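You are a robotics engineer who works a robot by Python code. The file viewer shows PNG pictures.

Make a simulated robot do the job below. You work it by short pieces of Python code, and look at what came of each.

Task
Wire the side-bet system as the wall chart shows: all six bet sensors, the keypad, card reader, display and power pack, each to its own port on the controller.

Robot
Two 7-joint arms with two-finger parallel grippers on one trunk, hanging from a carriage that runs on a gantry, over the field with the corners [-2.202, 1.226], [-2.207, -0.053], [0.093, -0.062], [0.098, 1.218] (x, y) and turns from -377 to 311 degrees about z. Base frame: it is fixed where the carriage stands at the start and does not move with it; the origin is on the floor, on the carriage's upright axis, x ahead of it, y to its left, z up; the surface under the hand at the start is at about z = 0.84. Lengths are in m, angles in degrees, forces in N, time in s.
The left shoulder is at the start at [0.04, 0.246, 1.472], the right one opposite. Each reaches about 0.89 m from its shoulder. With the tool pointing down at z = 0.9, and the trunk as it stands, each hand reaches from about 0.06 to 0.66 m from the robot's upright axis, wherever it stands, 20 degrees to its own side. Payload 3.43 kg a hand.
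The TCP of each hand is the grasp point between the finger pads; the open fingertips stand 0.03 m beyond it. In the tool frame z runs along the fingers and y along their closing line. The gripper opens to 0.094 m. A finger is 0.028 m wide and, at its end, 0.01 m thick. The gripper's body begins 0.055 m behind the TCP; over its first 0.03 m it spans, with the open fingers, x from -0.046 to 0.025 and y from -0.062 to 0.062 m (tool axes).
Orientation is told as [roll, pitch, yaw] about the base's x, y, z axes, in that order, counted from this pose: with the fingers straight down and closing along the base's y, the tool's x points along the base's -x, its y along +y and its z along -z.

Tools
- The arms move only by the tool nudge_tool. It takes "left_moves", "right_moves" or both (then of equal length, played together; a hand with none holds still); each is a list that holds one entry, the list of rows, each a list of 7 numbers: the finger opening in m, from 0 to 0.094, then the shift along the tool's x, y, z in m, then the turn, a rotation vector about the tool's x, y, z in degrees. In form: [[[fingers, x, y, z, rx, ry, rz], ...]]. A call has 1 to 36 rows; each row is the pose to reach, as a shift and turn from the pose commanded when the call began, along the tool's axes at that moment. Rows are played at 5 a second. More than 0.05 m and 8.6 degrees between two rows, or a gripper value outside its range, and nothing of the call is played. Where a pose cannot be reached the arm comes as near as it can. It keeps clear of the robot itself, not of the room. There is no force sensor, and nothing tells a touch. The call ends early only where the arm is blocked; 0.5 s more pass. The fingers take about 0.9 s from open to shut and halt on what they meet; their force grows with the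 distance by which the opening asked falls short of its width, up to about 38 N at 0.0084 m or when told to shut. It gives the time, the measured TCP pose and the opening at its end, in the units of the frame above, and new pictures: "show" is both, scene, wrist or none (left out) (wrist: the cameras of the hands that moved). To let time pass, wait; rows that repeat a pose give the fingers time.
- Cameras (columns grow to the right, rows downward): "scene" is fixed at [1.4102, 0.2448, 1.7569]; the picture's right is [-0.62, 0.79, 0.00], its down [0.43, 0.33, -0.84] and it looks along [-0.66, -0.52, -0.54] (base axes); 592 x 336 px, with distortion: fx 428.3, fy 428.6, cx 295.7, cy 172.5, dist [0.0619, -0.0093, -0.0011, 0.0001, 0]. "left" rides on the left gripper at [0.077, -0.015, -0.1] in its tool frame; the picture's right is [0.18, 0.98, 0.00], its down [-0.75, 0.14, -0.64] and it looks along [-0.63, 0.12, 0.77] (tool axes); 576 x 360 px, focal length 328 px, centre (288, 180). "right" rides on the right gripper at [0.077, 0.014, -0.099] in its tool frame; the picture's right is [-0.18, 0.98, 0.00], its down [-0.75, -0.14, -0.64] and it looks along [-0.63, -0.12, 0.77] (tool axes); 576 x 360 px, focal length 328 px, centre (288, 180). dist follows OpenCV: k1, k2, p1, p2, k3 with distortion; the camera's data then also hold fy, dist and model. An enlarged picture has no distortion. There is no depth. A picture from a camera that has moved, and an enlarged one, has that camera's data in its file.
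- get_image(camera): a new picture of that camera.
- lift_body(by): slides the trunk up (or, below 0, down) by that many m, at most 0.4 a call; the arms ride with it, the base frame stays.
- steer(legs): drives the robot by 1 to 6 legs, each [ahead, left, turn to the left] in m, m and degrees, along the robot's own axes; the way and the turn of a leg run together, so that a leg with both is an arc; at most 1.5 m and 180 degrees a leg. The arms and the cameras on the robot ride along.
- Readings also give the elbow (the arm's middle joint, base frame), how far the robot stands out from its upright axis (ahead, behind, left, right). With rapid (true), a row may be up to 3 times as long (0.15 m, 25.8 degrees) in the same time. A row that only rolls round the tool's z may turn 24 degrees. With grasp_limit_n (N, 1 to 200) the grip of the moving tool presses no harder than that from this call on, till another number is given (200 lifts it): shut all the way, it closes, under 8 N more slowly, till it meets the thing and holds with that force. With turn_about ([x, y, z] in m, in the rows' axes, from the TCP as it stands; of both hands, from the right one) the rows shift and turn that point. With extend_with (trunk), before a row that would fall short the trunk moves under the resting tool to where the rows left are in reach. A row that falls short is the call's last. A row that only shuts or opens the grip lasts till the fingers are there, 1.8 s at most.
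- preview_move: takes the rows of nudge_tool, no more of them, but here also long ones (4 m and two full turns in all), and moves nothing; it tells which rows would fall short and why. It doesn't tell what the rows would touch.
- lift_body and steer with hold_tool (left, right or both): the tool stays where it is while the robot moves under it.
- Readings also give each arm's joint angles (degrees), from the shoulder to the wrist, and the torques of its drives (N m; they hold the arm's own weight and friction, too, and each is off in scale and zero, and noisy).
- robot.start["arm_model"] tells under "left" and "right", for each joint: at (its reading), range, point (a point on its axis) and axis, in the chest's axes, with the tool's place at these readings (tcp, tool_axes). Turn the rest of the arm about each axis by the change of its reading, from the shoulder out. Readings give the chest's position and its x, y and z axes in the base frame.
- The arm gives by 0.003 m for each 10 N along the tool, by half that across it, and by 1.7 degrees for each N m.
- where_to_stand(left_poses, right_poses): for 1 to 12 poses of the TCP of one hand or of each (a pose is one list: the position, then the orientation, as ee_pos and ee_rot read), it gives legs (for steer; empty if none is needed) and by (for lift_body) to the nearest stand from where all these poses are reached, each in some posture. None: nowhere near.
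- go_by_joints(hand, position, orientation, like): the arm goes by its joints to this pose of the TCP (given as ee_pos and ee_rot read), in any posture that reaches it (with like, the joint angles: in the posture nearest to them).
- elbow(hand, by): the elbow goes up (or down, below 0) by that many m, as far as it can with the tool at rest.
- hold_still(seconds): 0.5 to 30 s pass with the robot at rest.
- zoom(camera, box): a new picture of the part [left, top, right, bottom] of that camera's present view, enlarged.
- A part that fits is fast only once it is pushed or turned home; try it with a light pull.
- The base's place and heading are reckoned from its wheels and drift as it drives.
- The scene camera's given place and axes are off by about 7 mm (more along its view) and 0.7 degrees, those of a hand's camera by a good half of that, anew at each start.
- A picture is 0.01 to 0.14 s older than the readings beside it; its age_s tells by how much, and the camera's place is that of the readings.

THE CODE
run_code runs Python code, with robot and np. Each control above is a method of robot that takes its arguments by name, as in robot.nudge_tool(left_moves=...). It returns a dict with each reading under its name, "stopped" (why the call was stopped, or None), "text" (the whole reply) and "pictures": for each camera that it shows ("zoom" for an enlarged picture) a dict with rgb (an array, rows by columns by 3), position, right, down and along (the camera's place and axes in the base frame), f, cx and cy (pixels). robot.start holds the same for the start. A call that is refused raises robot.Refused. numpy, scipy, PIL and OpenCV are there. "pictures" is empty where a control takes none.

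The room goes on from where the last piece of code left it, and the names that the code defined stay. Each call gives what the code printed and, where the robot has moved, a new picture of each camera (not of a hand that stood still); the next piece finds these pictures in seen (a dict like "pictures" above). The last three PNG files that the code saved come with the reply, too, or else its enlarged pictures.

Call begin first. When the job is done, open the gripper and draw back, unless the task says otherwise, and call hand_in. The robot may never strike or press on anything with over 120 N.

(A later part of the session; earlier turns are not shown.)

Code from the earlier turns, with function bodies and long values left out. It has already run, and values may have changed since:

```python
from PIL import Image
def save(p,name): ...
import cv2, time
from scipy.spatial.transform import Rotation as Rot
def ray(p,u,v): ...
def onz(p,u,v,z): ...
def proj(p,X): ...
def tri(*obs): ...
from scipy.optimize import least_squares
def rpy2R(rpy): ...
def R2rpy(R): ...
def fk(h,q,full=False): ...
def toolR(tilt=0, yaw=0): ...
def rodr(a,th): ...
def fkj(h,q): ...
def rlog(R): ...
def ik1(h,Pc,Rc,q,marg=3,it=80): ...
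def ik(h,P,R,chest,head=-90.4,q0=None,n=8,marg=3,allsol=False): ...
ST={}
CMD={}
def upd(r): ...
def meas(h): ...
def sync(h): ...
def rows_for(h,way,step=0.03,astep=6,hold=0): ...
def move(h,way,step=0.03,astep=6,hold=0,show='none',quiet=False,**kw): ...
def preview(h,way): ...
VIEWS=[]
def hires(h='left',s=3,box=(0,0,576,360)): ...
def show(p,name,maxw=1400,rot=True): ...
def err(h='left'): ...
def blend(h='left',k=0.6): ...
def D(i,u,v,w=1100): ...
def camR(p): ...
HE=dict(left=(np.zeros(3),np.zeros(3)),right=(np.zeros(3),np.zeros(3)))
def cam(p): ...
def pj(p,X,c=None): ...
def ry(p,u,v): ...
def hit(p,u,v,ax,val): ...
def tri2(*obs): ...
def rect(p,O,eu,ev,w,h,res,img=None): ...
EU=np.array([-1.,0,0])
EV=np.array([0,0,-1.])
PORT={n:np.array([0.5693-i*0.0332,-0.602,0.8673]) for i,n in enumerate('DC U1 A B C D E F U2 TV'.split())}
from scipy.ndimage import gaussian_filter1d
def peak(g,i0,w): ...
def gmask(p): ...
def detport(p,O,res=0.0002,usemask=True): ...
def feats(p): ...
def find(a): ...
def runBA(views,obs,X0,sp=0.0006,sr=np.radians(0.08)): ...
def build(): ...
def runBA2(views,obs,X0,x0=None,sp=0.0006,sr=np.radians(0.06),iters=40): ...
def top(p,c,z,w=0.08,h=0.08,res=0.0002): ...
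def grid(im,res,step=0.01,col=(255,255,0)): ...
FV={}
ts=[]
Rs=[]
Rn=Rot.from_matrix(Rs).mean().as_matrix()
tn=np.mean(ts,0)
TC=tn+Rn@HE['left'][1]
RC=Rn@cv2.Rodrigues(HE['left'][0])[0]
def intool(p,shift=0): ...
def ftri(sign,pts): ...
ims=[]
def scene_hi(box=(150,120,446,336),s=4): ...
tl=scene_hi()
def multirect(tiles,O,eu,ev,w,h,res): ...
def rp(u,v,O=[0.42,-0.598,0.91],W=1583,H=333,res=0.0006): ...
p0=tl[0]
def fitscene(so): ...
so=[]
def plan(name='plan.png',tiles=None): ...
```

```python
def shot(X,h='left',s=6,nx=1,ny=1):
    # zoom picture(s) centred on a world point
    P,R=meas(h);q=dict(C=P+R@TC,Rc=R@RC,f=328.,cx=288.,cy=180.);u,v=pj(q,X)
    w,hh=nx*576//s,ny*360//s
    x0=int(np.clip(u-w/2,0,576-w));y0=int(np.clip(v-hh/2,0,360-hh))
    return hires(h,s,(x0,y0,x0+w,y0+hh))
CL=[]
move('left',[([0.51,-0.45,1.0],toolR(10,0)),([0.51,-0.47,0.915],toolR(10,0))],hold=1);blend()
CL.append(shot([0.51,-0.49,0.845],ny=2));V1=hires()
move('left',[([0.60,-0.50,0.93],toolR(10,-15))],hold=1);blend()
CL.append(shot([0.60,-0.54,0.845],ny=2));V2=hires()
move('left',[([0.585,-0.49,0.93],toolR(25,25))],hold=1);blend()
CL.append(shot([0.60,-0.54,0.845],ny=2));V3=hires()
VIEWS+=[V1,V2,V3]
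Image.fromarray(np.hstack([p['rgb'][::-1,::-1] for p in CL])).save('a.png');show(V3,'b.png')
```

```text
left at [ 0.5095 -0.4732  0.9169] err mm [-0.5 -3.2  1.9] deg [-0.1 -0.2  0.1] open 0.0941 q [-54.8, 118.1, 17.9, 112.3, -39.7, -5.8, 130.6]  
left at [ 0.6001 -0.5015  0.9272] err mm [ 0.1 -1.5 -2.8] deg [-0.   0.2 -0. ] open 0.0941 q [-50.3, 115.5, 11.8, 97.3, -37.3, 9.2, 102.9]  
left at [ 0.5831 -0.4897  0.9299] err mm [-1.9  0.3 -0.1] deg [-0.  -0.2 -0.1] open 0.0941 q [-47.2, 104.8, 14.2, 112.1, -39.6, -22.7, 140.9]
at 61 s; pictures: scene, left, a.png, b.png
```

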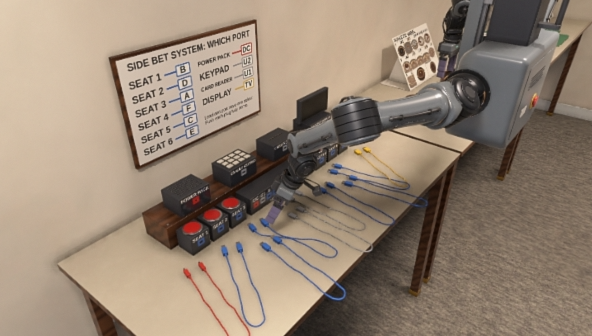

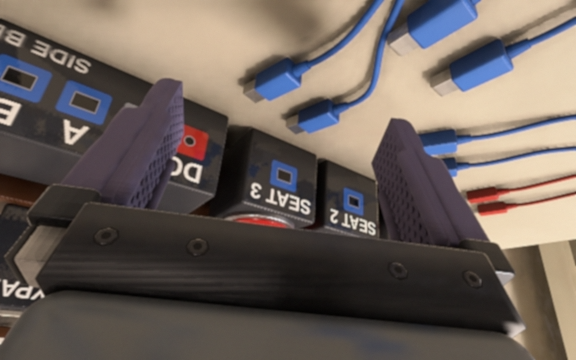

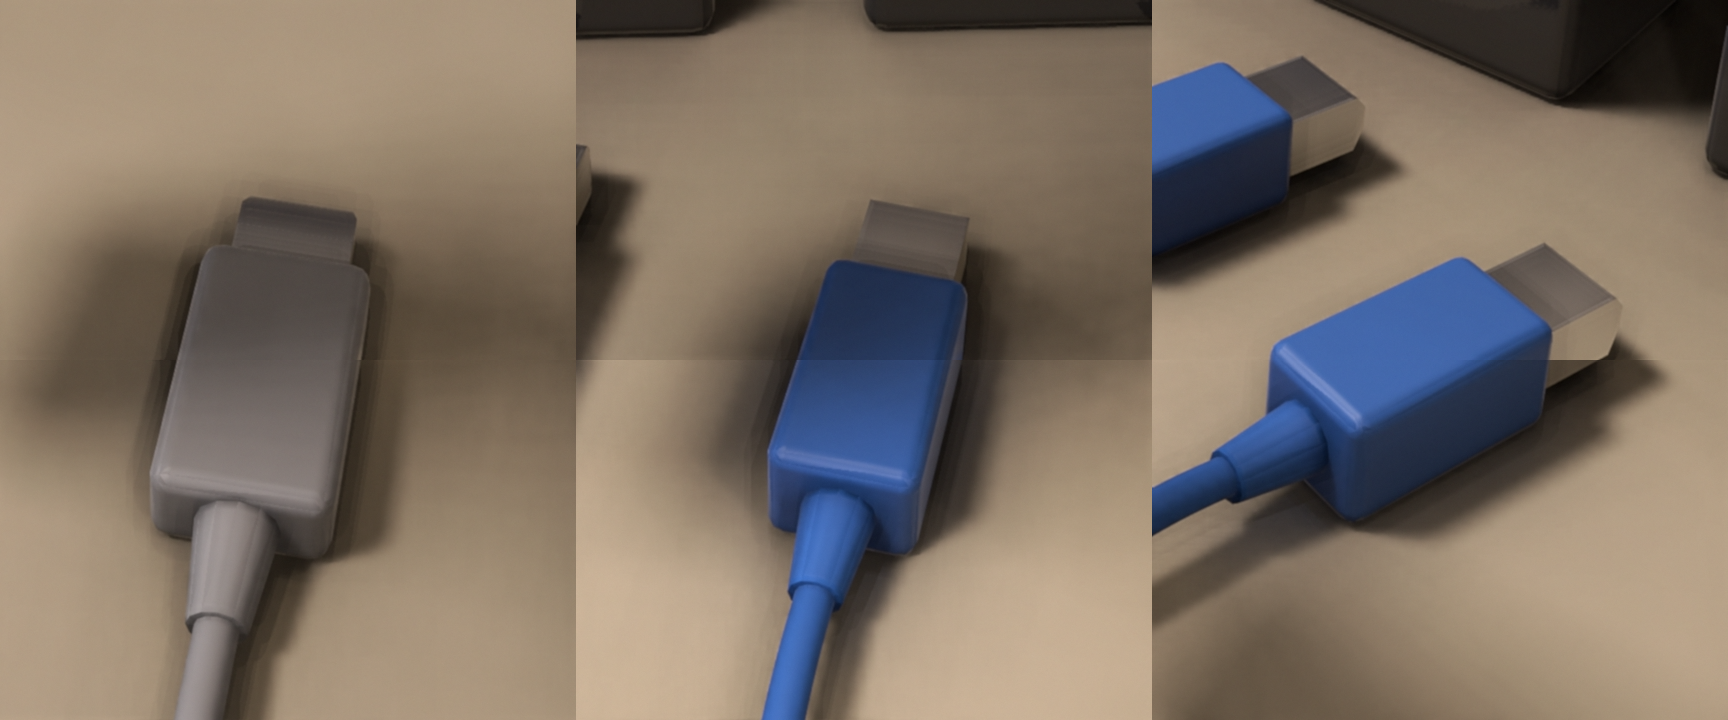

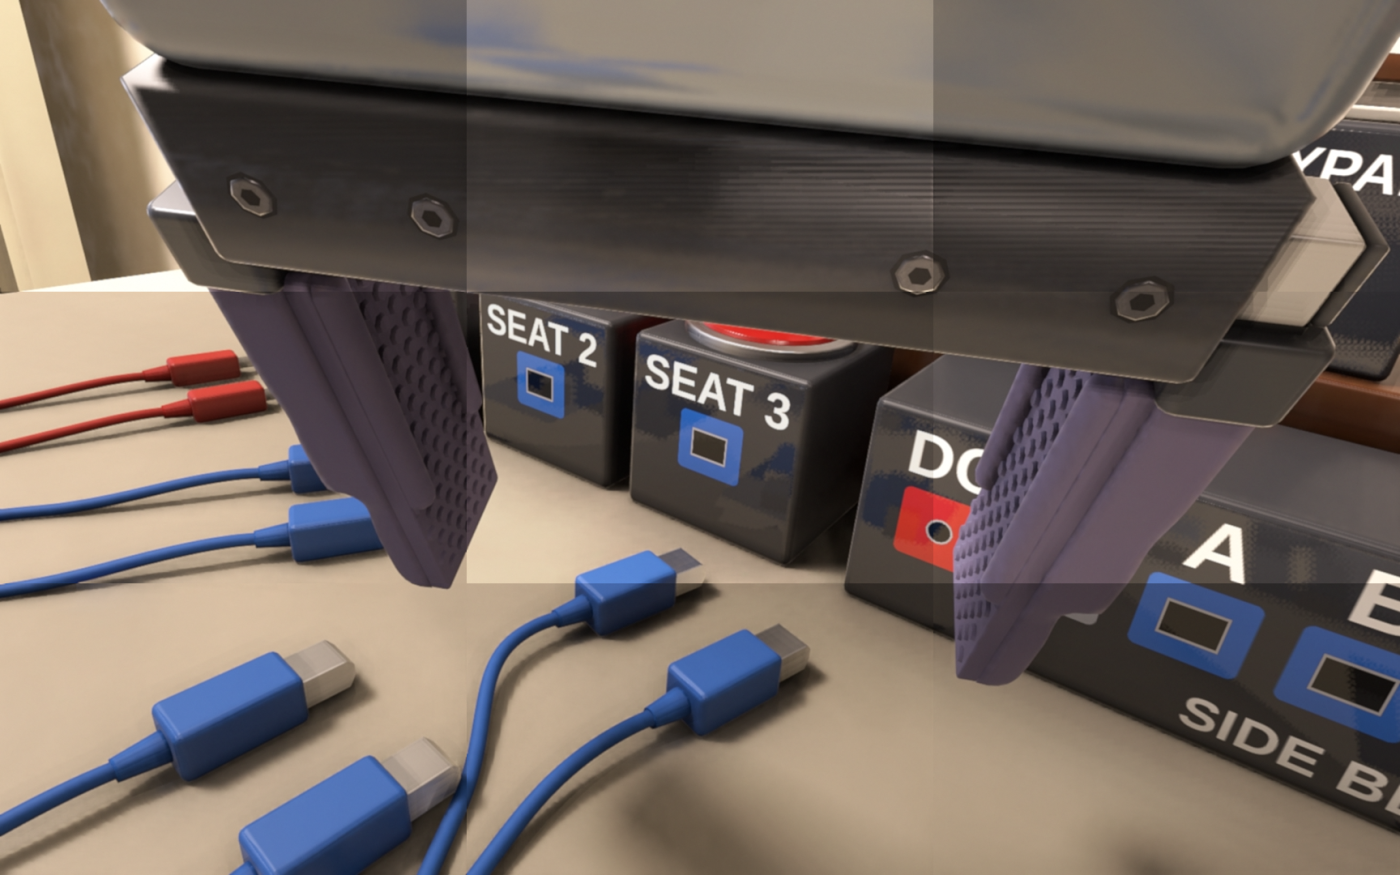

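```python
def fixgain(p):
    im=p['rgb'].astype(np.float32);ny,nx=im.shape[0]//360,im.shape[1]//576
    if nx*ny==1:return
    A=[];b=[]
    for j in range(ny):
        for i in range(nx):
            for (i2,j2) in ((i+1,j),(i,j+1)):
                if i2>=nx or j2>=ny:continue
                if i2>i:a,c=im[j*360:(j+1)*360,i2*576-1],im[j*360:(j+1)*360,i2*576]
                else:a,c=im[j2*360-1,i*576:(i+1)*576],im[j2*360,i*576:(i+1)*576]
                ok=(a.max(1)<240)&(c.max(1)<240)
                if ok.sum()<20:continue
                r_=np.zeros(nx*ny);r_[j*nx+i]=-1;r_[j2*nx+i2]=1;A.append(r_);b.append(np.median(np.log((a[ok].sum(1)+1)/(c[ok].sum(1)+1))))
    A.append(np.ones(nx*ny));b.append(0);g=np.exp(np.linalg.lstsq(np.array(A),np.array(b),rcond=None)[0])
    for j in range(ny):
        for i in range(nx): im[j*360:(j+1)*360,i*576:(i+1)*576]*=g[j*nx+i]
    p['rgb']=np.clip(im,0,255).astype(np.uint8)
for p in VIEWS+CL: fixgain(p)
_hires0=hires
def hires(h='left',s=3,box=(0,0,576,360)):
    p=_hires0(h,s,box);fixgain(p);p['open']=ST[h+'_opening']
    # camera pose: mean of the picture's own and of the one from the readings
    C,R=cam(p);Pm,Rm=p['meas']
    if h=='left':
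        R2=Rm@RC;R=Rot.from_rotvec(0.5*rlog(R2@R.T)).as_matrix()@R;C=0.5*(C+Pm+Rm@TC);p['C']=C;p['Rc']=R
    return p
def toolpose(p):
    C,R=cam(p);Rt=R@RC.T;return C-Rt@TC,Rt
def localize(p,names=None,verbose=True,sp=0.0007,sr=0.05):
    C0,R0=cam(p);p['C'],p['Rc']=C0,R0;ob=[]
    for n in names or PORT:
        uv=pj(p,PORT[n]);H,W=p['rgb'].shape[:2]
        if (PORT[n]-C0)@R0[:,2]<0.05 or not(0<uv[0]<W and 0<uv[1]<H):continue
        d=detport(p,PORT[n])
        if d is not None and abs(d[1]-0.0255)<0.0008 and abs(d[2]-0.0227)<0.0008: ob.append((n,pj(p,d[0])))
    if not ob:
        if verbose:print('no ports')
        return []
    Xs=np.array([PORT[n] for n,_ in ob]);uv=np.array([u for _,u in ob]);sg=0.00008*p['f']/np.linalg.norm(Xs-C0,axis=1)
    f=lambda x:np.r_[((pj(p,Xs,(C0+x[:3],cv2.Rodrigues(x[3:])[0]@R0))-uv)/sg[:,None]).ravel(),x[:3]/sp,x[3:]/np.radians(sr)]
    o=least_squares(f,np.zeros(6),x_scale=1e-3,loss='soft_l1',f_scale=2);p['C']=C0+o.x[:3];p['Rc']=cv2.Rodrigues(o.x[3:])[0]@R0
    if verbose:print('loc',[n for n,_ in ob],(o.x[:3]*1000).round(2),np.degrees(o.x[3:]).round(2),'res',abs(o.fun[:-6]).max().round(1))
    return ob
for V,c in zip((V1,V2,V3),CL):
    localize(V);c['C'],c['Rc']=V['C'],V['Rc']
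# plug model: frame x=lateral, y=insertion axis, z=up ; origin at centre of the body's front face
_sp=np.array([[np.cos(a)*np.cos(b),np.sin(a)*np.cos(b),np.sin(b)] for a in np.linspace(0,np.pi/2,5) for b in np.linspace(0,np.pi/2,5)])
_sg=np.array([[i,j,k] for i in(-1,1) for j in(-1,1) for k in(-1,1)])
DIM=dict(blue=dict(W=.015,L=.028,H=.0135,r=.0015,w=.012,l=.012,h=.009,c=.0014),grey=dict(W=.0165,L=.028,H=.009,r=.0015,w=.012,l=.010,h=.0045,c=.0012),red=dict(W=.011,L=.028,H=.011,r=.0015,w=.0055,l=.010,h=.0055,c=.0012,round=1),yellow=dict(W=.021,L=.028,H=.0105,r=.0015,w=.014,l=.009,h=.0045,c=.0012))
def verts(d):
    hb=np.array([d['W'],d['L'],d['H']])/2-d['r']
    B=(_sg[:,None,:]*(hb+d['r']*_sp)[None]).reshape(-1,3)-[0,d['L']/2,0]
    if d.get('round'):
        an=np.linspace(0,2*np.pi,24,endpoint=False);M=np.array([[np.cos(a)*(d['w']/2-k),y,np.sin(a)*(d['w']/2-k)] for y,k in((0,0),(d['l']-d['c'],0),(d['l'],d['c'])) for a in an])
    else: M=np.array([[i*(d['w']/2-k),y,j*(d['h']/2-k)] for y,k in((0,0),(d['l']-d['c'],0),(d['l'],d['c'])) for i in(-1,1) for j in(-1,1)])
    return np.vstack([B,M]),len(B)
_an=np.linspace(0,2*np.pi,12,endpoint=False)
def relief(d): return np.array([[np.cos(a)*r_,y,np.sin(a)*r_] for y,r_ in((-d['L'],0.0048),(-d['L']-0.03,0.005)) for a in _an])
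def fingerhulls(p):
    if p['h']!='left' or 'open' not in p:return []
    out=[];q=dict(p);q['C']=TC;q['Rc']=RC;o=p['open']/2
    for s in(-1,1):
        for (y0,y1,z0,z1) in((-0.0003,0.0108,-0.003,0.0303),(0,0.016,-0.06,0.001)):
            out.append(cv2.convexHull(pj(q,np.array([[x,s*(o+y),z] for x in(-.0145,.0145) for y in(y0,y1) for z in(z0,z1)])).astype(np.float32)))
    return out
def inside(h,pts,m=0): return np.array([cv2.pointPolygonTest(h,(float(a),float(b)),True)>-m for a,b in pts])
def samples(p,d,P,R,step=5):
    V,nb=verts(d);uv=pj(p,P+V@R.T).astype(np.float32);S=[]
    hb=cv2.convexHull(uv[:nb]);hr=cv2.convexHull(pj(p,P+relief(d)@R.T).astype(np.float32));fh=fingerhulls(p);H,W=p['rgb'].shape[:2]
    for part,(a,b) in enumerate(((0,nb),(nb,len(V)))):
        idx=cv2.convexHull(uv[a:b],returnPoints=False).ravel()+a;c=uv[idx].mean(0);s0=step/2;T=[]
        for i,j in zip(idx,np.roll(idx,-1)):
            e=uv[j]-uv[i];L=np.linalg.norm(e)
            if L<1e-6:continue
            n=np.array([e[1],-e[0]])/L;n*=np.sign(n@(uv[i]-c))
            while s0<L: T.append((i,j,s0/L,n[0],n[1],*(uv[i]+e*s0/L),part));s0+=step
            s0-=L
        T=np.array(T);pts=T[:,5:7];ok=(pts[:,0]>8)&(pts[:,0]<W-8)&(pts[:,1]>8)&(pts[:,1]<H-8)
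        ok&=~inside(hr,pts,2) if part==0 else ~inside(hb,pts,5)
        for f_ in fh: ok&=~inside(f_,pts,2)
        if p.get('occ') is not None: ok&=~p['occ'](P+(V[T[:,0].astype(int)]*(1-T[:,2:3])+V[T[:,1].astype(int)]*T[:,2:3])@R.T)
        S.append(T[ok])
    return np.vstack(S)
def featimg(p):
    if 'fi' not in p:
        L=np.log(cv2.GaussianBlur(p['rgb'].astype(np.float32),(0,0),0.7)+15);m=L.mean(2,keepdims=True);p['fi']=np.concatenate([m*0.6,(L-m)*2.5],2)
    return p['fi']
def edges(p,S,rad):
    F=featimg(p);t=np.arange(-rad-3,rad+3.01,0.5);n=S[:,3:5];tg=np.c_[-n[:,1],n[:,0]];acc=0
    for k in(-2,0,2):
        uv=(S[:,None,5:7]+k*tg[:,None]+t[None,:,None]*n[:,None]-.5).astype(np.float32);acc=acc+cv2.remap(F,uv[...,0],uv[...,1],cv2.INTER_LINEAR,borderMode=cv2.BORDER_REPLICATE)/3
    g=np.linalg.norm(gaussian_filter1d(acc,1.6,axis=1,order=1),axis=2)*2
    gw=g*np.exp(-0.5*(t/(rad*0.9))**2);gw[:,:6]=0;gw[:,-6:]=0;i=gw.argmax(1).clip(1,len(t)-2);k=np.arange(len(S))
    den=g[k,i-1]-2*g[k,i]+g[k,i+1];off=np.clip(np.where(den<-1e-9,0.5*(g[k,i-1]-g[k,i+1])/np.minimum(den,-1e-9),0),-1,1)
    return S[:,5:7]+(t[i]+off*.5)[:,None]*n,np.clip(g[k,i]/0.04,0,1)
def fitplug(views,d,P,R,sP=(.02,.02,.0003),sR=(3,1,30),free=(),rads=(2.5,2,1.2,.8,.5,.4,.3),prior=None,verbose=True):
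    # sP, sR: prior widths along/about the plug's lateral, axial, up axes
    P0,R0=prior if prior is not None else (np.array(P,float),R.copy());d=dict(d);x=np.r_[R0.T@(P-P0),rlog(R0.T@R),[d[k] for k in free]];d0=x[6:].copy()
    def un(x):
        dd=dict(d);dd.update(zip(free,x[6:]));return dd,P0+R0@x[:3],R0@cv2.Rodrigues(x[3:6])[0]
    for rad in rads:
        dd,P,R=un(x);ob=[]
        for p in views:
            k=p['f']/np.linalg.norm(P-cam(p)[0])/1000;S=samples(p,dd,P,R,step=max(3,k*0.6))
            if len(S)==0:continue
            e,w=edges(p,S,max(2,rad*k));ob.append((p,S,e,w,k))
        def f(x,raw=False):
            dd,P,R=un(x);V,_=verts(dd);out=[]
            for p,S,e,w,k in ob:
                X=V[S[:,0].astype(int)]*(1-S[:,2:3])+V[S[:,1].astype(int)]*S[:,2:3]
                r_=((pj(p,P+X@R.T)-e)*S[:,3:5]).sum(1)/k
                if raw: out.append(r_);continue
                c=max(0.08,rad*0.25);out.append(w*np.sign(r_)*c*np.sqrt(np.log1p((r_/c)**2))/0.25)
            if raw:return out
            return np.r_[np.concatenate(out),x[:3]/np.array(sP),x[3:6]/np.radians(sR),(x[6:]-d0)/0.002]
        o=least_squares(f,x,x_scale=np.r_[[1e-3]*3,[1e-2]*3,[1e-3]*len(free)],max_nfev=12,diff_step=None);x=o.x
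    dd,P,R=un(x);rs=np.concatenate(f(x,True));sd=np.sqrt(np.diag(np.linalg.inv(o.jac.T@o.jac)))
    if verbose:print('fit P',P.round(4),'ang(pitch,roll,yaw)',angs(R).round(1),'inl %.2f n %d'%((abs(rs)<0.15).mean(),len(rs)),'sd',(sd[:3]*1000).round(2),np.degrees(sd[3:6]).round(2),{k:round(dd[k]*1000,2) for k in free})
    return dd,P,R,(abs(rs)<0.15).mean()
RP0=np.array([[-1.,0,0],[0,-1,0],[0,0,1]])
def plugR(yaw): return Rot.from_euler('z',yaw,degrees=True).as_matrix()@RP0
def angs(R):
    y,pt,rl=Rot.from_matrix(RP0.T@R).as_euler('ZXY',degrees=True);return np.array([pt,rl,y])
def overlay(p,d,P,R,size=500,span=0.06):
    S=samples(p,d,P,R,4);c=pj(p,P-R[:,1]*0.008);k=size/(span*p['f']/np.linalg.norm(P-cam(p)[0]))
    A=np.array([[-k,0,size/2+k*(c[0]-.5)],[0,-k,size/2+k*(c[1]-.5)]]);im=cv2.warpAffine(p['rgb'],A,(size,size),flags=cv2.INTER_CUBIC)
    for u,v in (S[:,5:7]-.5)@A[:,:2].T+A[:,2]: cv2.circle(im,(int(round(u)),int(round(v))),1,(0,255,0),-1)
    return im
vs=[CL[1],CL[2],VIEWS[1],VIEWS[2],VIEWS[3]]
for p in VIEWS+CL:p.setdefault('open',0.094)
db,P,R,_=fitplug(vs,DIM['blue'],[0.5935,-0.5455,0.847],plugR(-14),sP=(.01,.01,.003))
db,P,R,_=fitplug(vs,db,P,R,sP=(.01,.01,.003),free=('W','L','H','r','w','l','h','c'),rads=(1.5,1,.8,.5,.4,.3))
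a=np.hstack([overlay(p,db,P,R) for p in vs[:3]])
vs=[CL[0],VIEWS[1],VIEWS[2],VIEWS[8],VIEWS[13]]
dg,P2,R2,_=fitplug(vs,DIM['grey'],[0.512,-0.4985,0.8445],plugR(0),sP=(.01,.01,.003))
dg,P2,R2,_=fitplug(vs,dg,P2,R2,sP=(.01,.01,.003),free=('W','L','H','r','w','l','h','c'),rads=(1.5,1,.8,.5,.4,.3))
Image.fromarray(np.vstack([a,np.hstack([overlay(p,dg,P2,R2) for p in vs[:3]])])).save('a.png')
```

```text
no ports
loc ['DC'] [ 0.36 -0.19  0.15] [-0.01 -0.    0.01] res 0.1
loc ['S2', 'S3'] [-0.11  0.23  0.35] [-0.    0.01  0.02] res 0.4
fit P [ 0.5962 -0.5468  0.8471] ang(pitch,roll,yaw) [ -0.5  -1.6 -16.8] inl 0.54 n 740 sd [0.04 0.05 0.06] [0.17 0.31 0.13] {}
fit P [ 0.596  -0.5467  0.8471] ang(pitch,roll,yaw) [ -0.5  -1.2 -16.9] inl 0.73 n 732 sd [0.04 0.08 0.06] [0.25 0.38 0.15] {'W': np.float64(15.63), 'L': np.float64(27.71), 'H': np.float64(14.06), 'r': np.float64(2.06), 'w': np.float64(11.36), 'l': np.float64(12.24), 'h': np.float64(8.55), 'c': np.float64(1.41)}
fit P [ 0.5111 -0.4994  0.8437] ang(pitch,roll,yaw) [-2.9  1.   0.7] inl 0.37 n 716 sd [0.04 0.05 0.07] [0.21 0.53 0.16] {}
fit P [ 0.511  -0.4999  0.8441] ang(pitch,roll,yaw) [0.5 1.1 0.9] inl 0.64 n 714 sd [0.04 0.1  0.09] [0.34 0.45 0.15] {'W': np.float64(16.99), 'L': np.float64(28.21), 'H': np.float64(10.37), 'r': np.float64(2.17), 'w': np.float64(11.7), 'l': np.float64(8.62), 'h': np.float64(5.22), 'c': np.float64(1.31)}
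at 61 s; pictures: a.png
```

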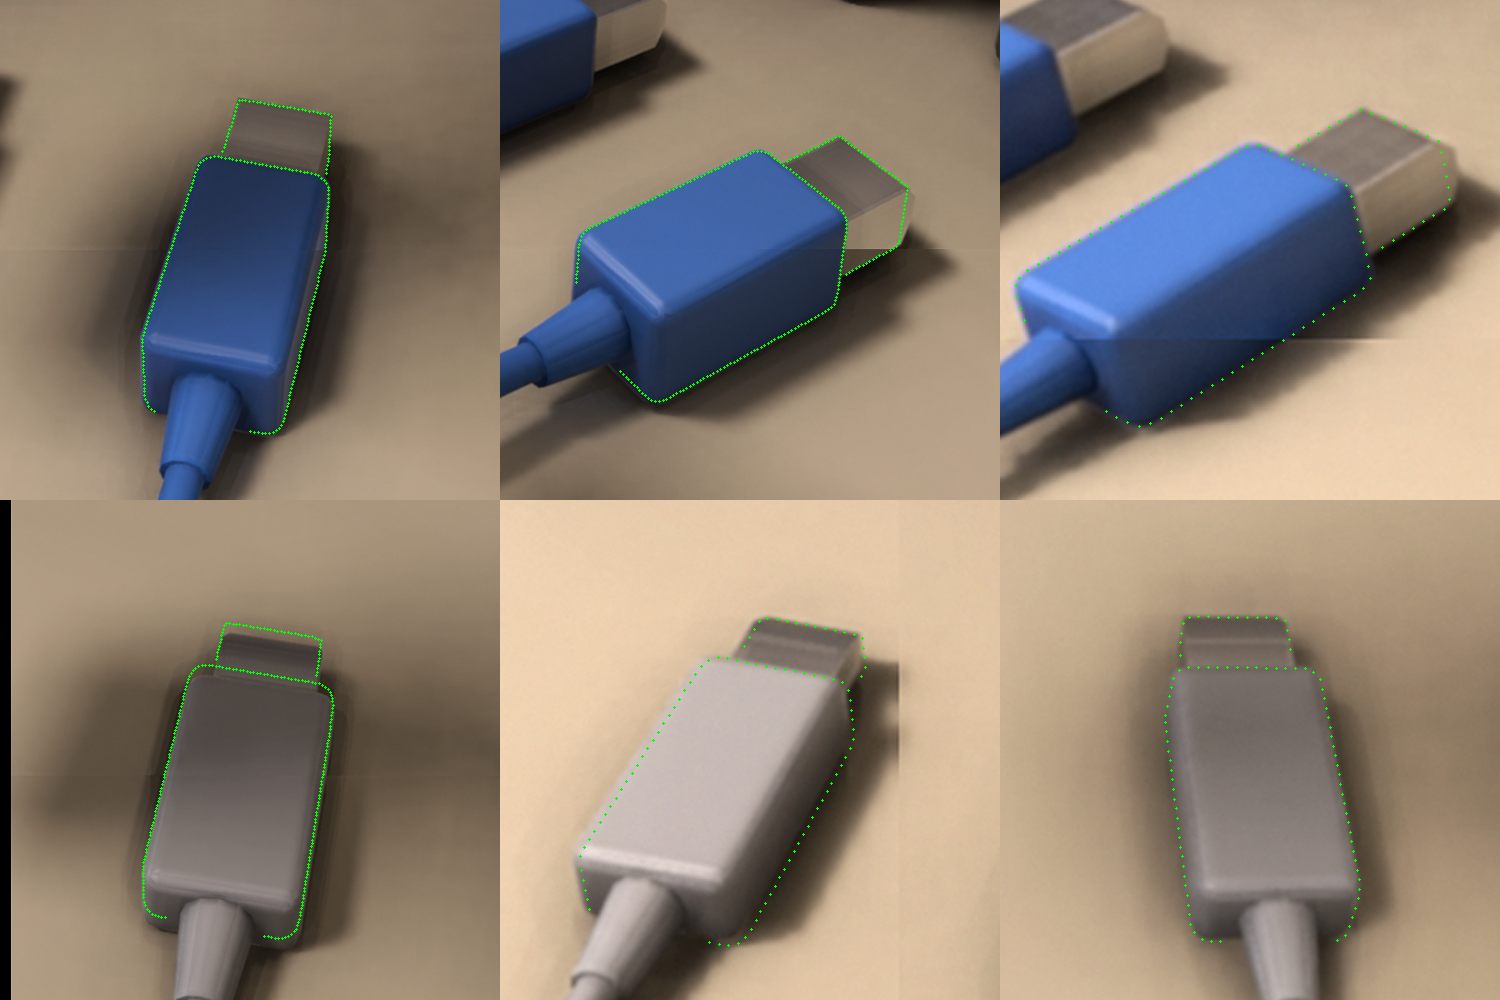

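```python
def verts(d):
    hb=np.array([d['W'],d['L'],d['H']])/2-d['r']
    B=(_sg[:,None,:]*(hb+d['r']*_sp)[None]).reshape(-1,3)-[0,d['L']/2,0]
    lv=((0,0),(d['l']-d.get('cl',d['c']),0),(d['l'],d['c']))
    if d.get('round'):
        an=np.linspace(0,2*np.pi,24,endpoint=False);M=np.array([[np.cos(a)*(d['w']/2-k),y,np.sin(a)*(d['w']/2-k)] for y,k in lv for a in an])
    else: M=np.array([[i*(d['w']/2-k),y,j*(d['h']/2-k)] for y,k in lv for i in(-1,1) for j in(-1,1)])
    return np.vstack([B,M]),len(B)
db.update(l=.0135,cl=.0025,r=.002);dg.update(l=.010,cl=.0025,r=.002,H=.010,h=.0045)
fr=('W','L','H','r','w','l','h','c','cl');out=[]
for d,P,yaw,vs in ((db,[0.596,-0.5467,0.847],-17,[CL[1],CL[2],VIEWS[1],VIEWS[2],VIEWS[3]]),(db,[0.6795,-0.4675,0.847],-7,[VIEWS[14],VIEWS[6],VIEWS[9],VIEWS[8]]),(dg,[0.511,-0.4998,0.845],0,[VIEWS[1],VIEWS[2],VIEWS[8],VIEWS[13],VIEWS[9]]),(dg,[0.44,-0.5665,0.845],0,[VIEWS[1],VIEWS[9],VIEWS[11],VIEWS[0]]),(dict(DIM['red'],cl=.002,r=.002),[0.8575,-0.5575,0.8455],-15,[VIEWS[4],VIEWS[6],VIEWS[3],VIEWS[5]])):
    try:
        d1,P,R,_=fitplug(vs,d,P,plugR(yaw),sP=(.01,.01,.003),sR=(2,.5,20),verbose=False)
        d1,P,R,_=fitplug(vs,d1,P,R,sP=(.01,.01,.003),sR=(2,.5,20),free=fr,rads=(1,.8,.5,.4,.3))
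        out.append(np.hstack([overlay(p,d1,P,R,330) for p in vs[:3]]))
    except Exception as e: print('fail',e)
Image.fromarray(np.vstack(out)).save('a.png')
Image.fromarray(np.hstack([grid(rect(VIEWS[i],PORT[n],EU,EV,0.03,0.03,0.00008),0.00008,0.005) for i,n in((13,'DC'),(2,'U1'),(14,'S3'),(11,'TV'))])).save('b.png')
```

```text
fit P [ 0.596  -0.5467  0.8471] ang(pitch,roll,yaw) [ -0.6  -0.8 -16.8] inl 0.75 n 729 sd [0.04 0.08 0.06] [0.25 0.32 0.15] {'W': np.float64(15.69), 'L': np.float64(27.76), 'H': np.float64(14.06), 'r': np.float64(2.11), 'w': np.float64(11.39), 'l': np.float64(12.67), 'h': np.float64(8.51), 'c': np.float64(1.78), 'cl': np.float64(1.88)}
fit P [ 0.6823 -0.4638  0.8476] ang(pitch,roll,yaw) [-0.6 -0.5 -6.4] inl 0.74 n 408 sd [0.04 0.07 0.05] [0.2  0.42 0.15] {'W': np.float64(15.6), 'L': np.float64(27.69), 'H': np.float64(13.91), 'r': np.float64(2.01), 'w': np.float64(11.69), 'l': np.float64(12.45), 'h': np.float64(8.19), 'c': np.float64(0.86), 'cl': np.float64(1.3)}
fit P [ 0.5113 -0.4994  0.8446] ang(pitch,roll,yaw) [ 0.1 -0.2  0.6] inl 0.68 n 539 sd [0.04 0.1  0.08] [0.3  0.38 0.14] {'W': np.float64(16.65), 'L': np.float64(27.84), 'H': np.float64(10.21), 'r': np.float64(1.82), 'w': np.float64(11.99), 'l': np.float64(8.89), 'h': np.float64(4.57), 'c': np.float64(1.17), 'cl': np.float64(1.66)}
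fit P [ 0.4397 -0.5673  0.845 ] ang(pitch,roll,yaw) [-0.5 -0.2  1.4] inl 0.88 n 366 sd [0.05 0.16 0.19] [0.66 0.39 0.21] {'W': np.float64(17.11), 'L': np.float64(27.93), 'H': np.float64(10.32), 'r': np.float64(2.28), 'w': np.float64(11.37), 'l': np.float64(8.33), 'h': np.float64(4.71), 'c': np.float64(1.11), 'cl': np.float64(1.86)}
fit P [ 0.8573 -0.5555  0.8465] ang(pitch,roll,yaw) [ -0.4  -0.1 -15.2] inl 0.92 n 259 sd [0.19 0.17 0.18] [0.63 0.46 0.67] {'W': np.float64(11.59), 'L': np.float64(27.77), 'H': np.float64(11.88), 'r': np.float64(2.22), 'w': np.float64(5.29), 'l': np.float64(9.17), 'h': np.float64(5.5), 'c': np.float64(1.14), 'cl': np.float64(1.48)}
at 61 s; pictures: a.png, b.png
```

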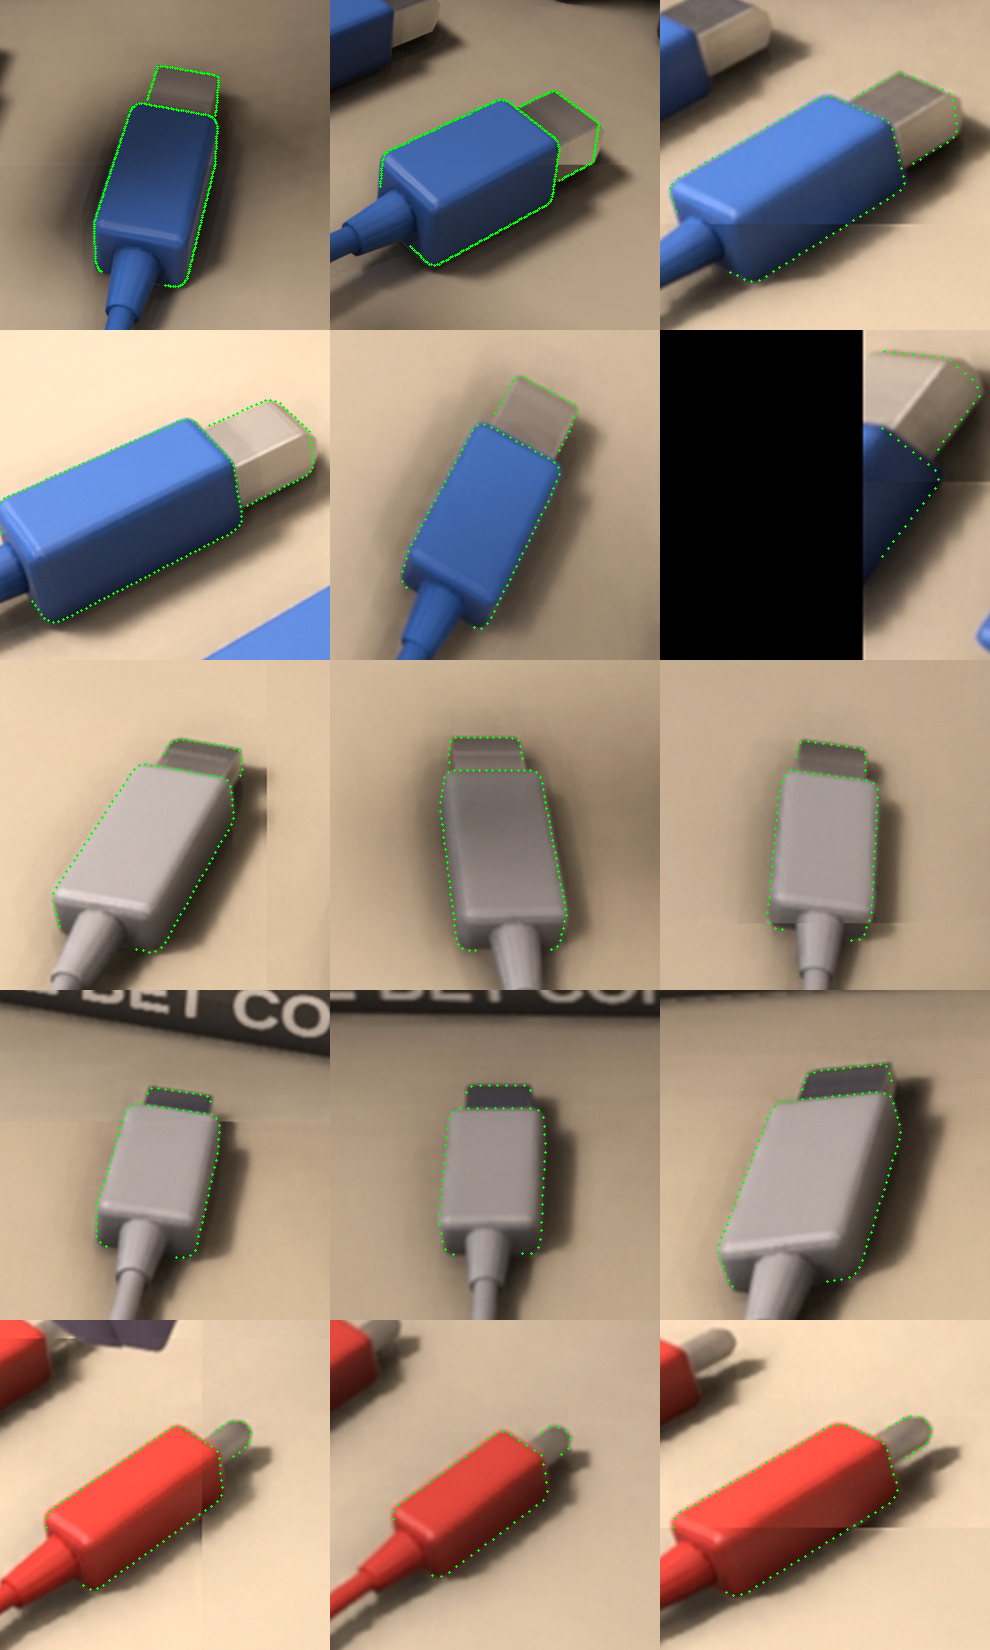

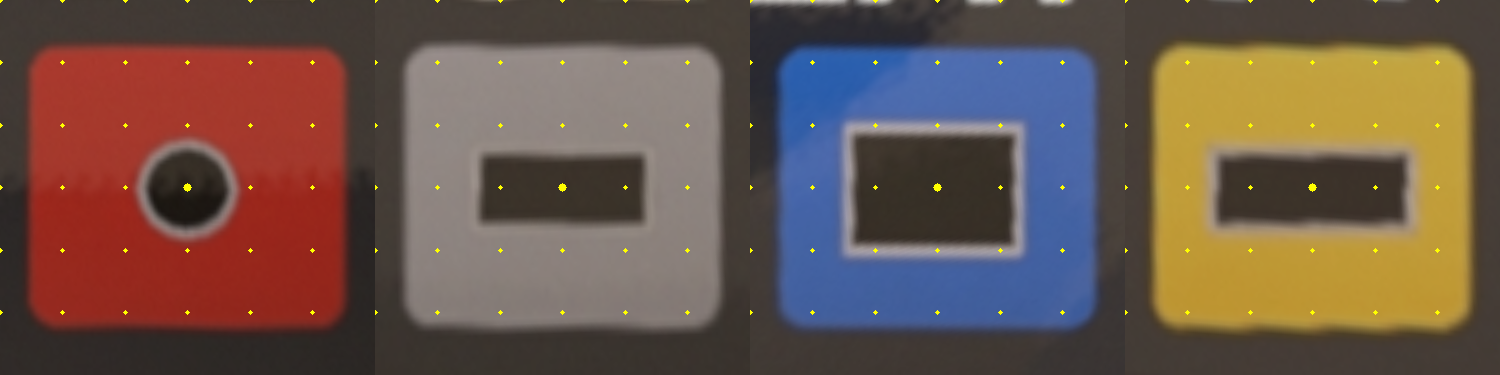

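```python
DIM['blue']=dict(W=.0157,L=.0278,H=.014,r=.002,w=.0117,l=.0125,h=.0082,c=.0012,cl=.0015)
DIM['grey']=dict(W=.0169,L=.0279,H=.0102,r=.002,w=.0119,l=.009,h=.0045,c=.0012,cl=.0016)
DIM['red']=dict(W=.0118,L=.0278,H=.0119,r=.002,w=.0054,l=.0093,h=.0054,c=.0011,cl=.0015,round=1)
DIM['yellow']=dict(W=.021,L=.0279,H=.0105,r=.002,w=.0139,l=.009,h=.0045,c=.0012,cl=.0016)
TZ=0.840
_gm0=gmask
def gmask(p):
    if p['h']!='left':return np.full(p['rgb'].shape[:2],255,np.uint8)
    if 'gm' not in p:
        s=p['s'];x0,y0=p['box'][:2];M=np.full(p['rgb'].shape[:2],255,np.uint8)
        body=np.array([[40,200],[85,200],[492,238],[520,300],[530,335],[560,360],[0,360],[0,330]],float)
        cv2.fillPoly(M,[((body-[x0,y0])*s).astype(np.int32)],0)
        for h_ in fingerhulls(p): cv2.fillConvexPoly(M,h_.astype(np.int32),0)
        p['gm']=M
    return p['gm']
def look(X,loc=True,s=4,ny=1,verbose=True,band=(0,110,576,230)):
    p=shot(X,s=s,ny=ny)
    if loc:
        w=hires(s=3,box=band);ob=localize(w,verbose=verbose);p['C'],p['Rc']=w['C'],w['Rc'];p['wide']=w;p['nloc']=len(ob)
    P,R=toolpose(p)
    if verbose:print('tool',P.round(4),'vs cmd mm',((P-CMD['left'][0])*1000).round(1),np.degrees(rlog(R@CMD['left'][1].T)).round(2))
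    CMD['left']=(P,R);return p
def grasp_pose(P,R,tilt,back=0.018,clear=0.0012):
    yaw=angs(R)[2];Rt=toolR(tilt,yaw);a=plugR(yaw)[:,1]
    tip=P-a*back;tip[2]=TZ+clear+0.014*abs(np.sin(np.radians(tilt)))
    return tip-Rt[:,2]*0.03,Rt
J=dict(kind='grey',P=np.array([0.5113,-0.4995,0.845]),R=plugR(0.6),tilt=3)
G,Rg=grasp_pose(J['P'],J['R'],J['tilt'])
move('left',[([0.54,-0.48,0.95],Rg,0.032),(G+[0,0,0.025],Rg)],hold=2);blend()
p=look(J['P']-J['R'][:,1]*0.008,band=(0,120,576,240))
_,P,R,q=fitplug([p],DIM['grey'],J['P'],J['R'],sP=(.01,.01,.0007),sR=(1,1,10))
Image.fromarray(overlay(p,DIM['grey'],P,R)).save('a.png');show(p['wide'],'b.png')
```

```text
left at [ 0.5081 -0.4789  0.8986] err mm [-3.   1.   1.7] deg [-0.1 -0.  -0. ] open 0.032 q [-60.6, 125.3, 19.8, 106.0, -40.1, 2.7, 133.9]  
no ports
tool [ 0.5082 -0.479   0.8981] vs cmd mm [-1.1  0.3  0.1] [-0.08 -0.01 -0.04]
fit P [ 0.5109 -0.4982  0.8445] ang(pitch,roll,yaw) [-0.6 -0.   0.8] inl 0.95 n 171 sd [0.05 0.26 0.37] [0.46 0.6  0.16] {}
at 63 s; pictures: scene, left, a.png, b.png
```

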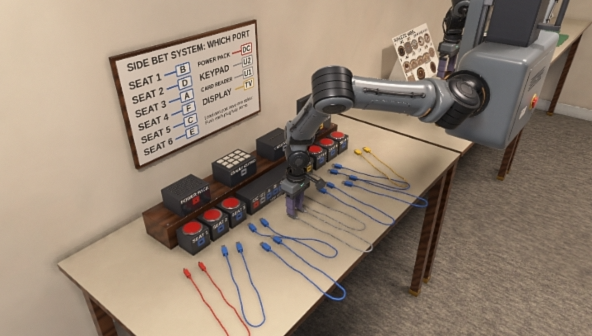

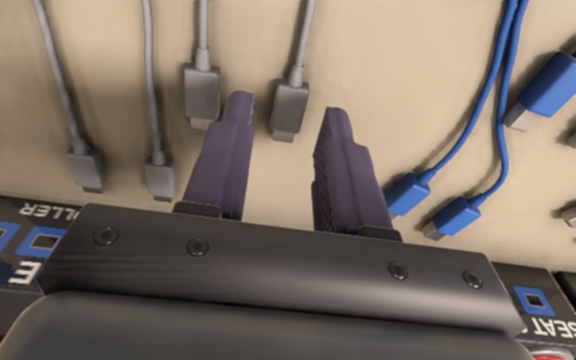

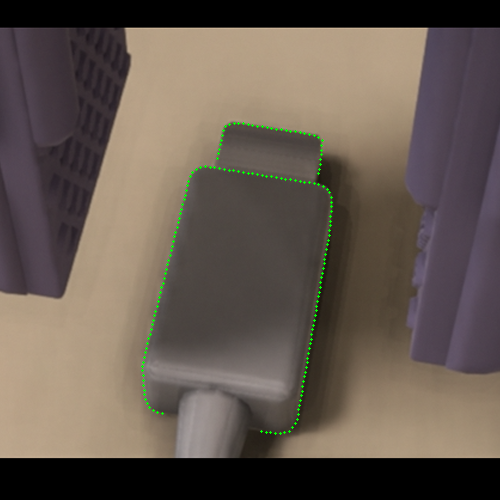

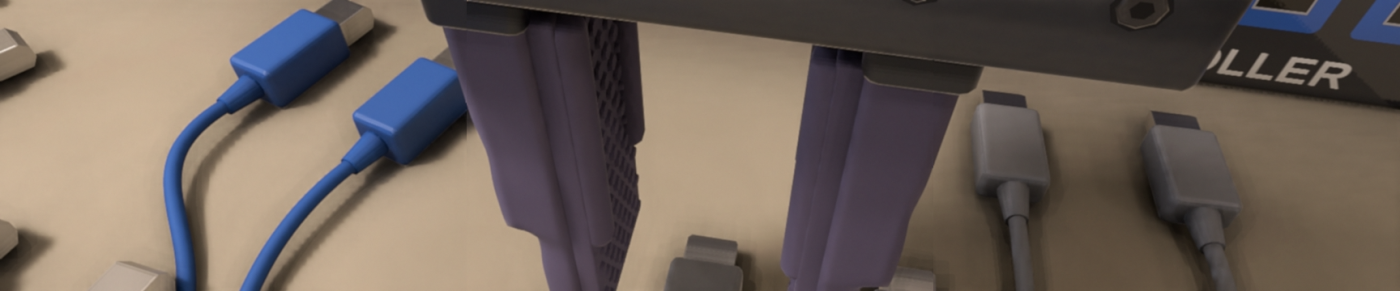

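```python
J['P'],J['R']=P,R
G,Rg=grasp_pose(P,R,J['tilt']);G[2]+=P[2]-0.8451
move('left',[(G+[0,0,0.012],Rg),(G,Rg,None,0.006)],hold=2)
p=look(P-R[:,1]*0.008,loc=False)
_,P,R,q=fitplug([p],DIM['grey'],P,R,sP=(.01,.01,.0007),sR=(1,1,10))
def intoolframe(P,R,p):
    Pt,Rt=toolpose(p);return Rt.T@(P-Pt),Rt.T@R
print((intoolframe(P,R,p)[0]*1000).round(1))
Image.fromarray(overlay(p,DIM['grey'],P,R)).save('a.png')
```

```text
left at [ 0.5147 -0.4787  0.8721] err mm [ 4.1 -0.1  0.8] deg [-0.1  0.1  0.3] open 0.032 q [-64.8, 128.3, 17.3, 103.0, -34.0, 2.7, 135.1]  
tool [ 0.5137 -0.4791  0.872 ] vs cmd mm [ 3.1 -0.5  0.7] [-0.04  0.06  0.24]
fit P [ 0.511  -0.4985  0.8456] ang(pitch,roll,yaw) [-1.  -1.1  0.6] inl 0.87 n 163 sd [0.05 0.28 0.34] [0.45 0.64 0.18] {}
[-17.9  -3.   27.4]
at 64 s; pictures: scene, left, a.png
```

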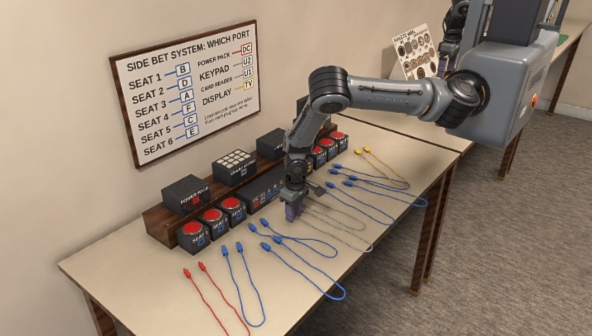

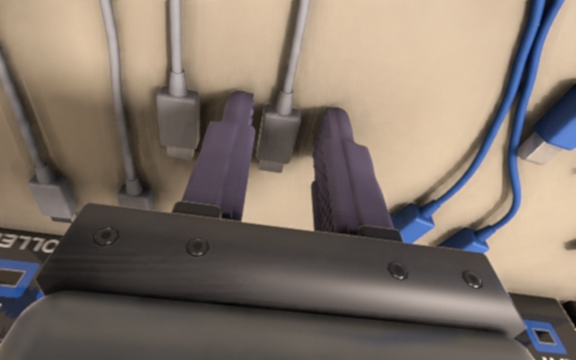

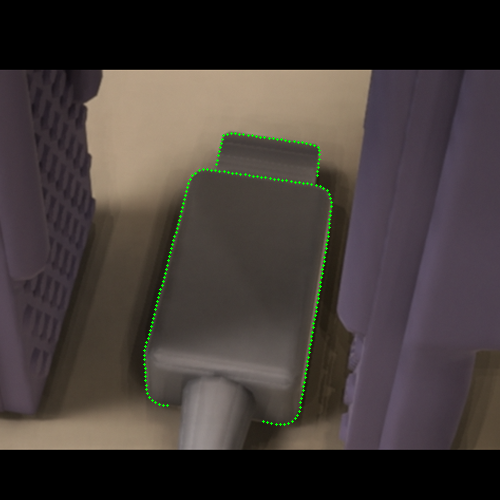

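```python
def rel():
    global P,R,p
    p=look(P-R[:,1]*0.008,loc=False,verbose=False)
    _,P,R,q=fitplug([p],DIM['grey'],P,R,sP=(.01,.01,.0007),sR=(1,1,10),verbose=False)
    t,Rt=intoolframe(P,R,p);print('plug in tool',(t*1000).round(2),'tool',CMD['left'][0].round(4),'q',round(q,2));return t
for d in ([-0.003,0,0],[0,0,0],[0.001,0,0],[-0.001,0,0]):
    move('left',[(CMD['left'][0]+d,None,None,0.001)],hold=2,quiet=True);print(d,end=' ');rel()
```

```text
[-0.003, 0, 0] plug in tool [-17.81   1.26  26.47] tool [ 0.5093 -0.4787  0.8707] q 0.82
[0, 0, 0] plug in tool [-17.77   1.21  26.58] tool [ 0.5094 -0.4788  0.8707] q 0.85
[0.001, 0, 0] plug in tool [-17.93   0.92  26.26] tool [ 0.5097 -0.4787  0.8704] q 0.84
[-0.001, 0, 0] plug in tool [-17.94   0.9   26.27] tool [ 0.5097 -0.4787  0.8704] q 0.85
at 67 s; pictures: scene, left, 266_zoom.png, 268_zoom.png, 270_zoom.png
```

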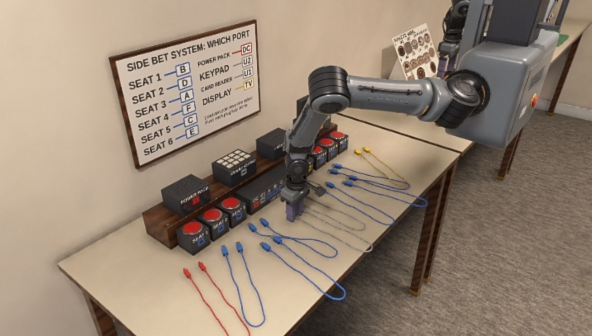

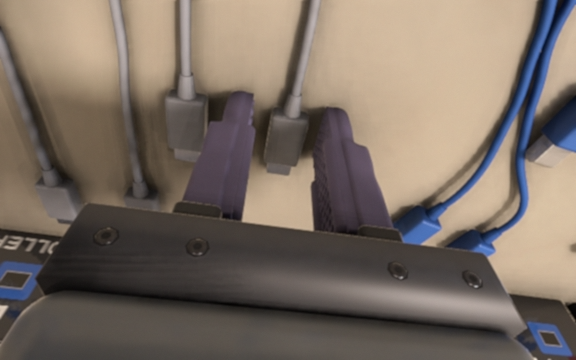

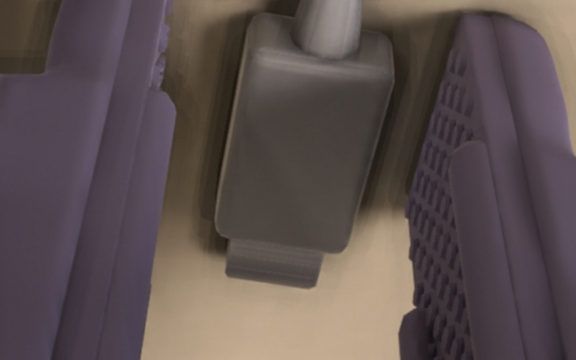

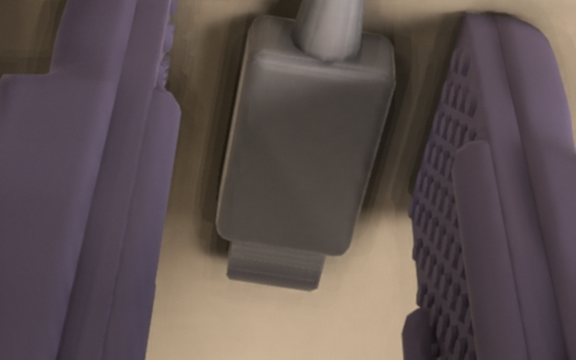

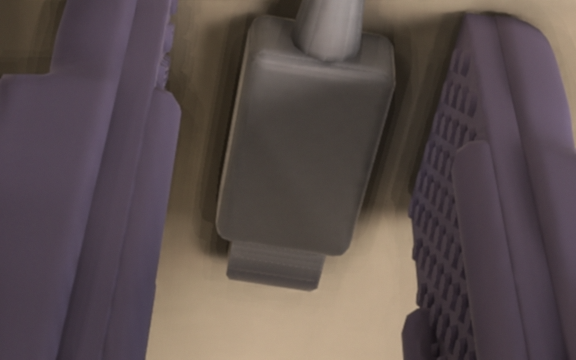

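```python
r=move('left',[(None,None,0.0)],hold=1)
t=rel();pg=p;Pg,Rg_=intoolframe(P,R,p);print(angs(R))
r=move('left',[(CMD['left'][0]+[0,0,0.035],None,None,0.01)],hold=2)
def inhand(p,d,t,Rt,sP=(.0004,.002,.001),sR=(3,1,1),rads=(1.5,1,.6,.4,.3),verbose=True):
    Pt,Rw=toolpose(p);_,P,R,q=fitplug([p],d,Pt+Rw@t,Rw@Rt,sP=sP,sR=sR,rads=rads,verbose=verbose)
    t,Rt=intoolframe(P,R,p)
    if verbose:print('   in tool',(t*1000).round(2))
    return t,Rt,P,R
p=look(CMD['left'][0]+CMD['left'][1]@[-0.01,0,0.026],loc=False)
t,Rt,P,R=inhand(p,DIM['grey'],Pg,Rg_)
Image.fromarray(np.hstack([overlay(pg,DIM['grey'],*(lambda a:(a[0]+a[1]@Pg,a[1]@Rg_))(toolpose(pg))),overlay(p,DIM['grey'],P,R)])).save('a.png')
```

```text
left at [ 0.5095 -0.4792  0.8704] err mm [-0.2 -0.5  0. ] deg [ 0. -0.  0.] open 0.0157 q [-65.1, 128.6, 17.6, 103.3, -34.0, 2.4, 135.5]  
plug in tool [-18.43  -0.08  26.54] tool [ 0.5096 -0.479   0.8705] q 0.69
[-0.83881252 -0.72956928  0.55334077]
left at [ 0.51   -0.4784  0.9064] err mm [0.4 0.6 0.9] deg [ 0. -0.  0.] open 0.0157 q [-58.0, 126.9, 16.3, 106.9, -38.3, 3.7, 135.6]  
tool [ 0.5094 -0.4781  0.9069] vs cmd mm [-0.2  0.9  1.4] [ 0.05 -0.01  0.03]
fit P [ 0.5097 -0.4979  0.8812] ang(pitch,roll,yaw) [-0.  -0.6  0.4] inl 0.78 n 51 sd [0.17 0.77 0.84] [0.66 0.9  0.79] {}
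   in tool [-18.5   -0.03  26.7 ]
at 70 s; pictures: scene, left, a.png
```

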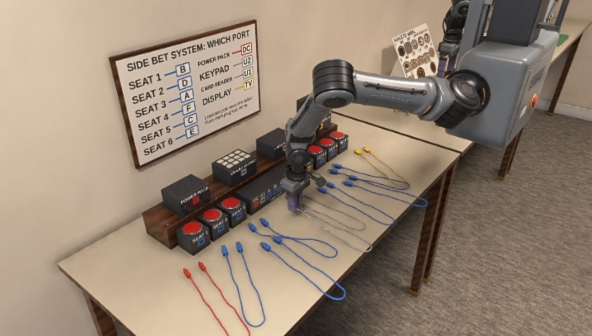

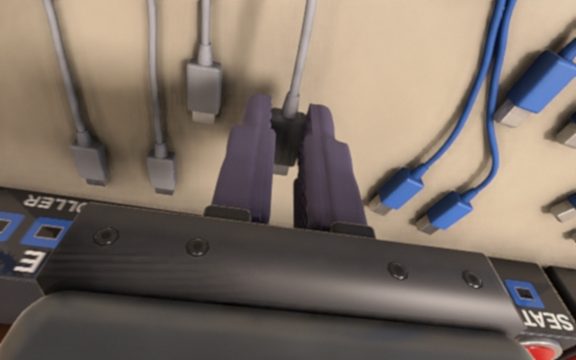

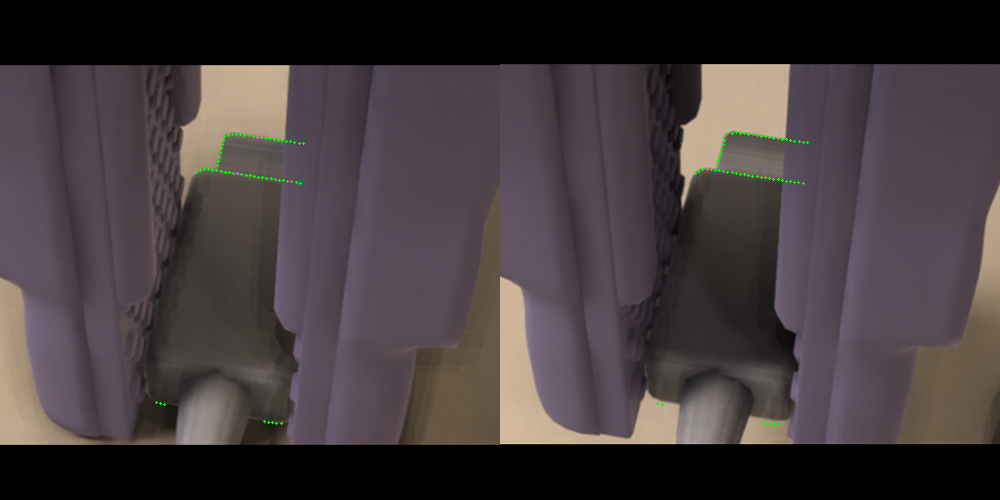

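```python
def fingerhulls(p):
    if p['h']!='left' or 'open' not in p:return []
    out=[];q=dict(p);q['C']=TC;q['Rc']=RC;o=p['open']/2
    for s in(-1,1):
        for (y0,y1,z0,z1) in((0.0002,0.0112,-0.003,0.0303),(0,0.016,-0.06,0.001),(-0.0014,0.005,-0.06,0.009)):
            out.append(cv2.convexHull(pj(q,np.array([[x,s*(o+y),z] for x in(-.0145,.0145) for y in(y0,y1) for z in(z0,z1)])).astype(np.float32)))
    return out
FY=-0.23
def port_pose(n,gap):
    # tool pose that puts the plug's body front at `gap` before the face
    Rp=plugR(FY);Rt=toolR(J['tilt']+J.get('dtilt',0),FY);return PORT[n]-Rp[:,1]*gap-Rt@J['t'],Rt
J['t']=np.array([-0.0184,-0.00005,0.0265]);J['Rt']=Rt;J['port']='U1'
def perr(p,gap=0):
    Pt,Rt=toolpose(p);d=DIM[J['kind']];Rp=plugR(FY)
    ax=Rt@toolR(J['tilt']+J.get('dtilt',0),FY).T@Rp[:,1]
    tip=Pt+Rt@J['t']+ax*d['l'];e=Rp.T@(tip-PORT[J['port']]);return np.array([-e[0],-e[1],e[2]])   # (x, distance in front of face, z)
def lookp(verbose=False):
    P,R=CMD['left'];keep=CMD['left']
    p=look(P+R@(J['t']+[0.004,0,0]),verbose=verbose);CMD['left']=keep
    Pt,Rt=toolpose(p);e=perr(p)
    print('tip err mm (x, gap, z)',(e*1000).round(2),'actual-cmd',((Pt-P)*1000).round(2),'rot err',np.degrees(rlog(Rt@toolR(J['tilt']+J.get('dtilt',0),FY).T)).round(2),'nloc',p['nloc'])
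    return p,e
d=DIM['grey'];T,Rt_=port_pose('U1',d['l']+0.007)
move('left',[(T+[0,0.02,0.004],Rt_,None,0.02),(T,Rt_,None,0.005)],hold=2)
p,e=lookp(True);show(p['wide'],'b.png');show(p,'a.png')
```

```text
left at [ 0.5376 -0.5643  0.8987] err mm [ 0.8 -1.6 -1.8] deg [ 0.2  0.1 -0.3] open 0.0157 q [-66.3, 138.4, 16.0, 86.9, -30.5, 18.1, 134.7]  
loc ['B', 'C'] [-0.84 -0.11  0.46] [-0.01  0.01 -0.  ] res 0.1
tool [ 0.5368 -0.5641  0.8997] vs cmd mm [-0.  -1.4 -0.8] [ 0.15  0.1  -0.29]
tip err mm (x, gap, z) [-0.21  5.62 -0.89] actual-cmd [-0.02 -1.45 -0.82] rot err [ 0.15  0.1  -0.29] nloc 2
at 72 s; pictures: scene, left, b.png, a.png
```

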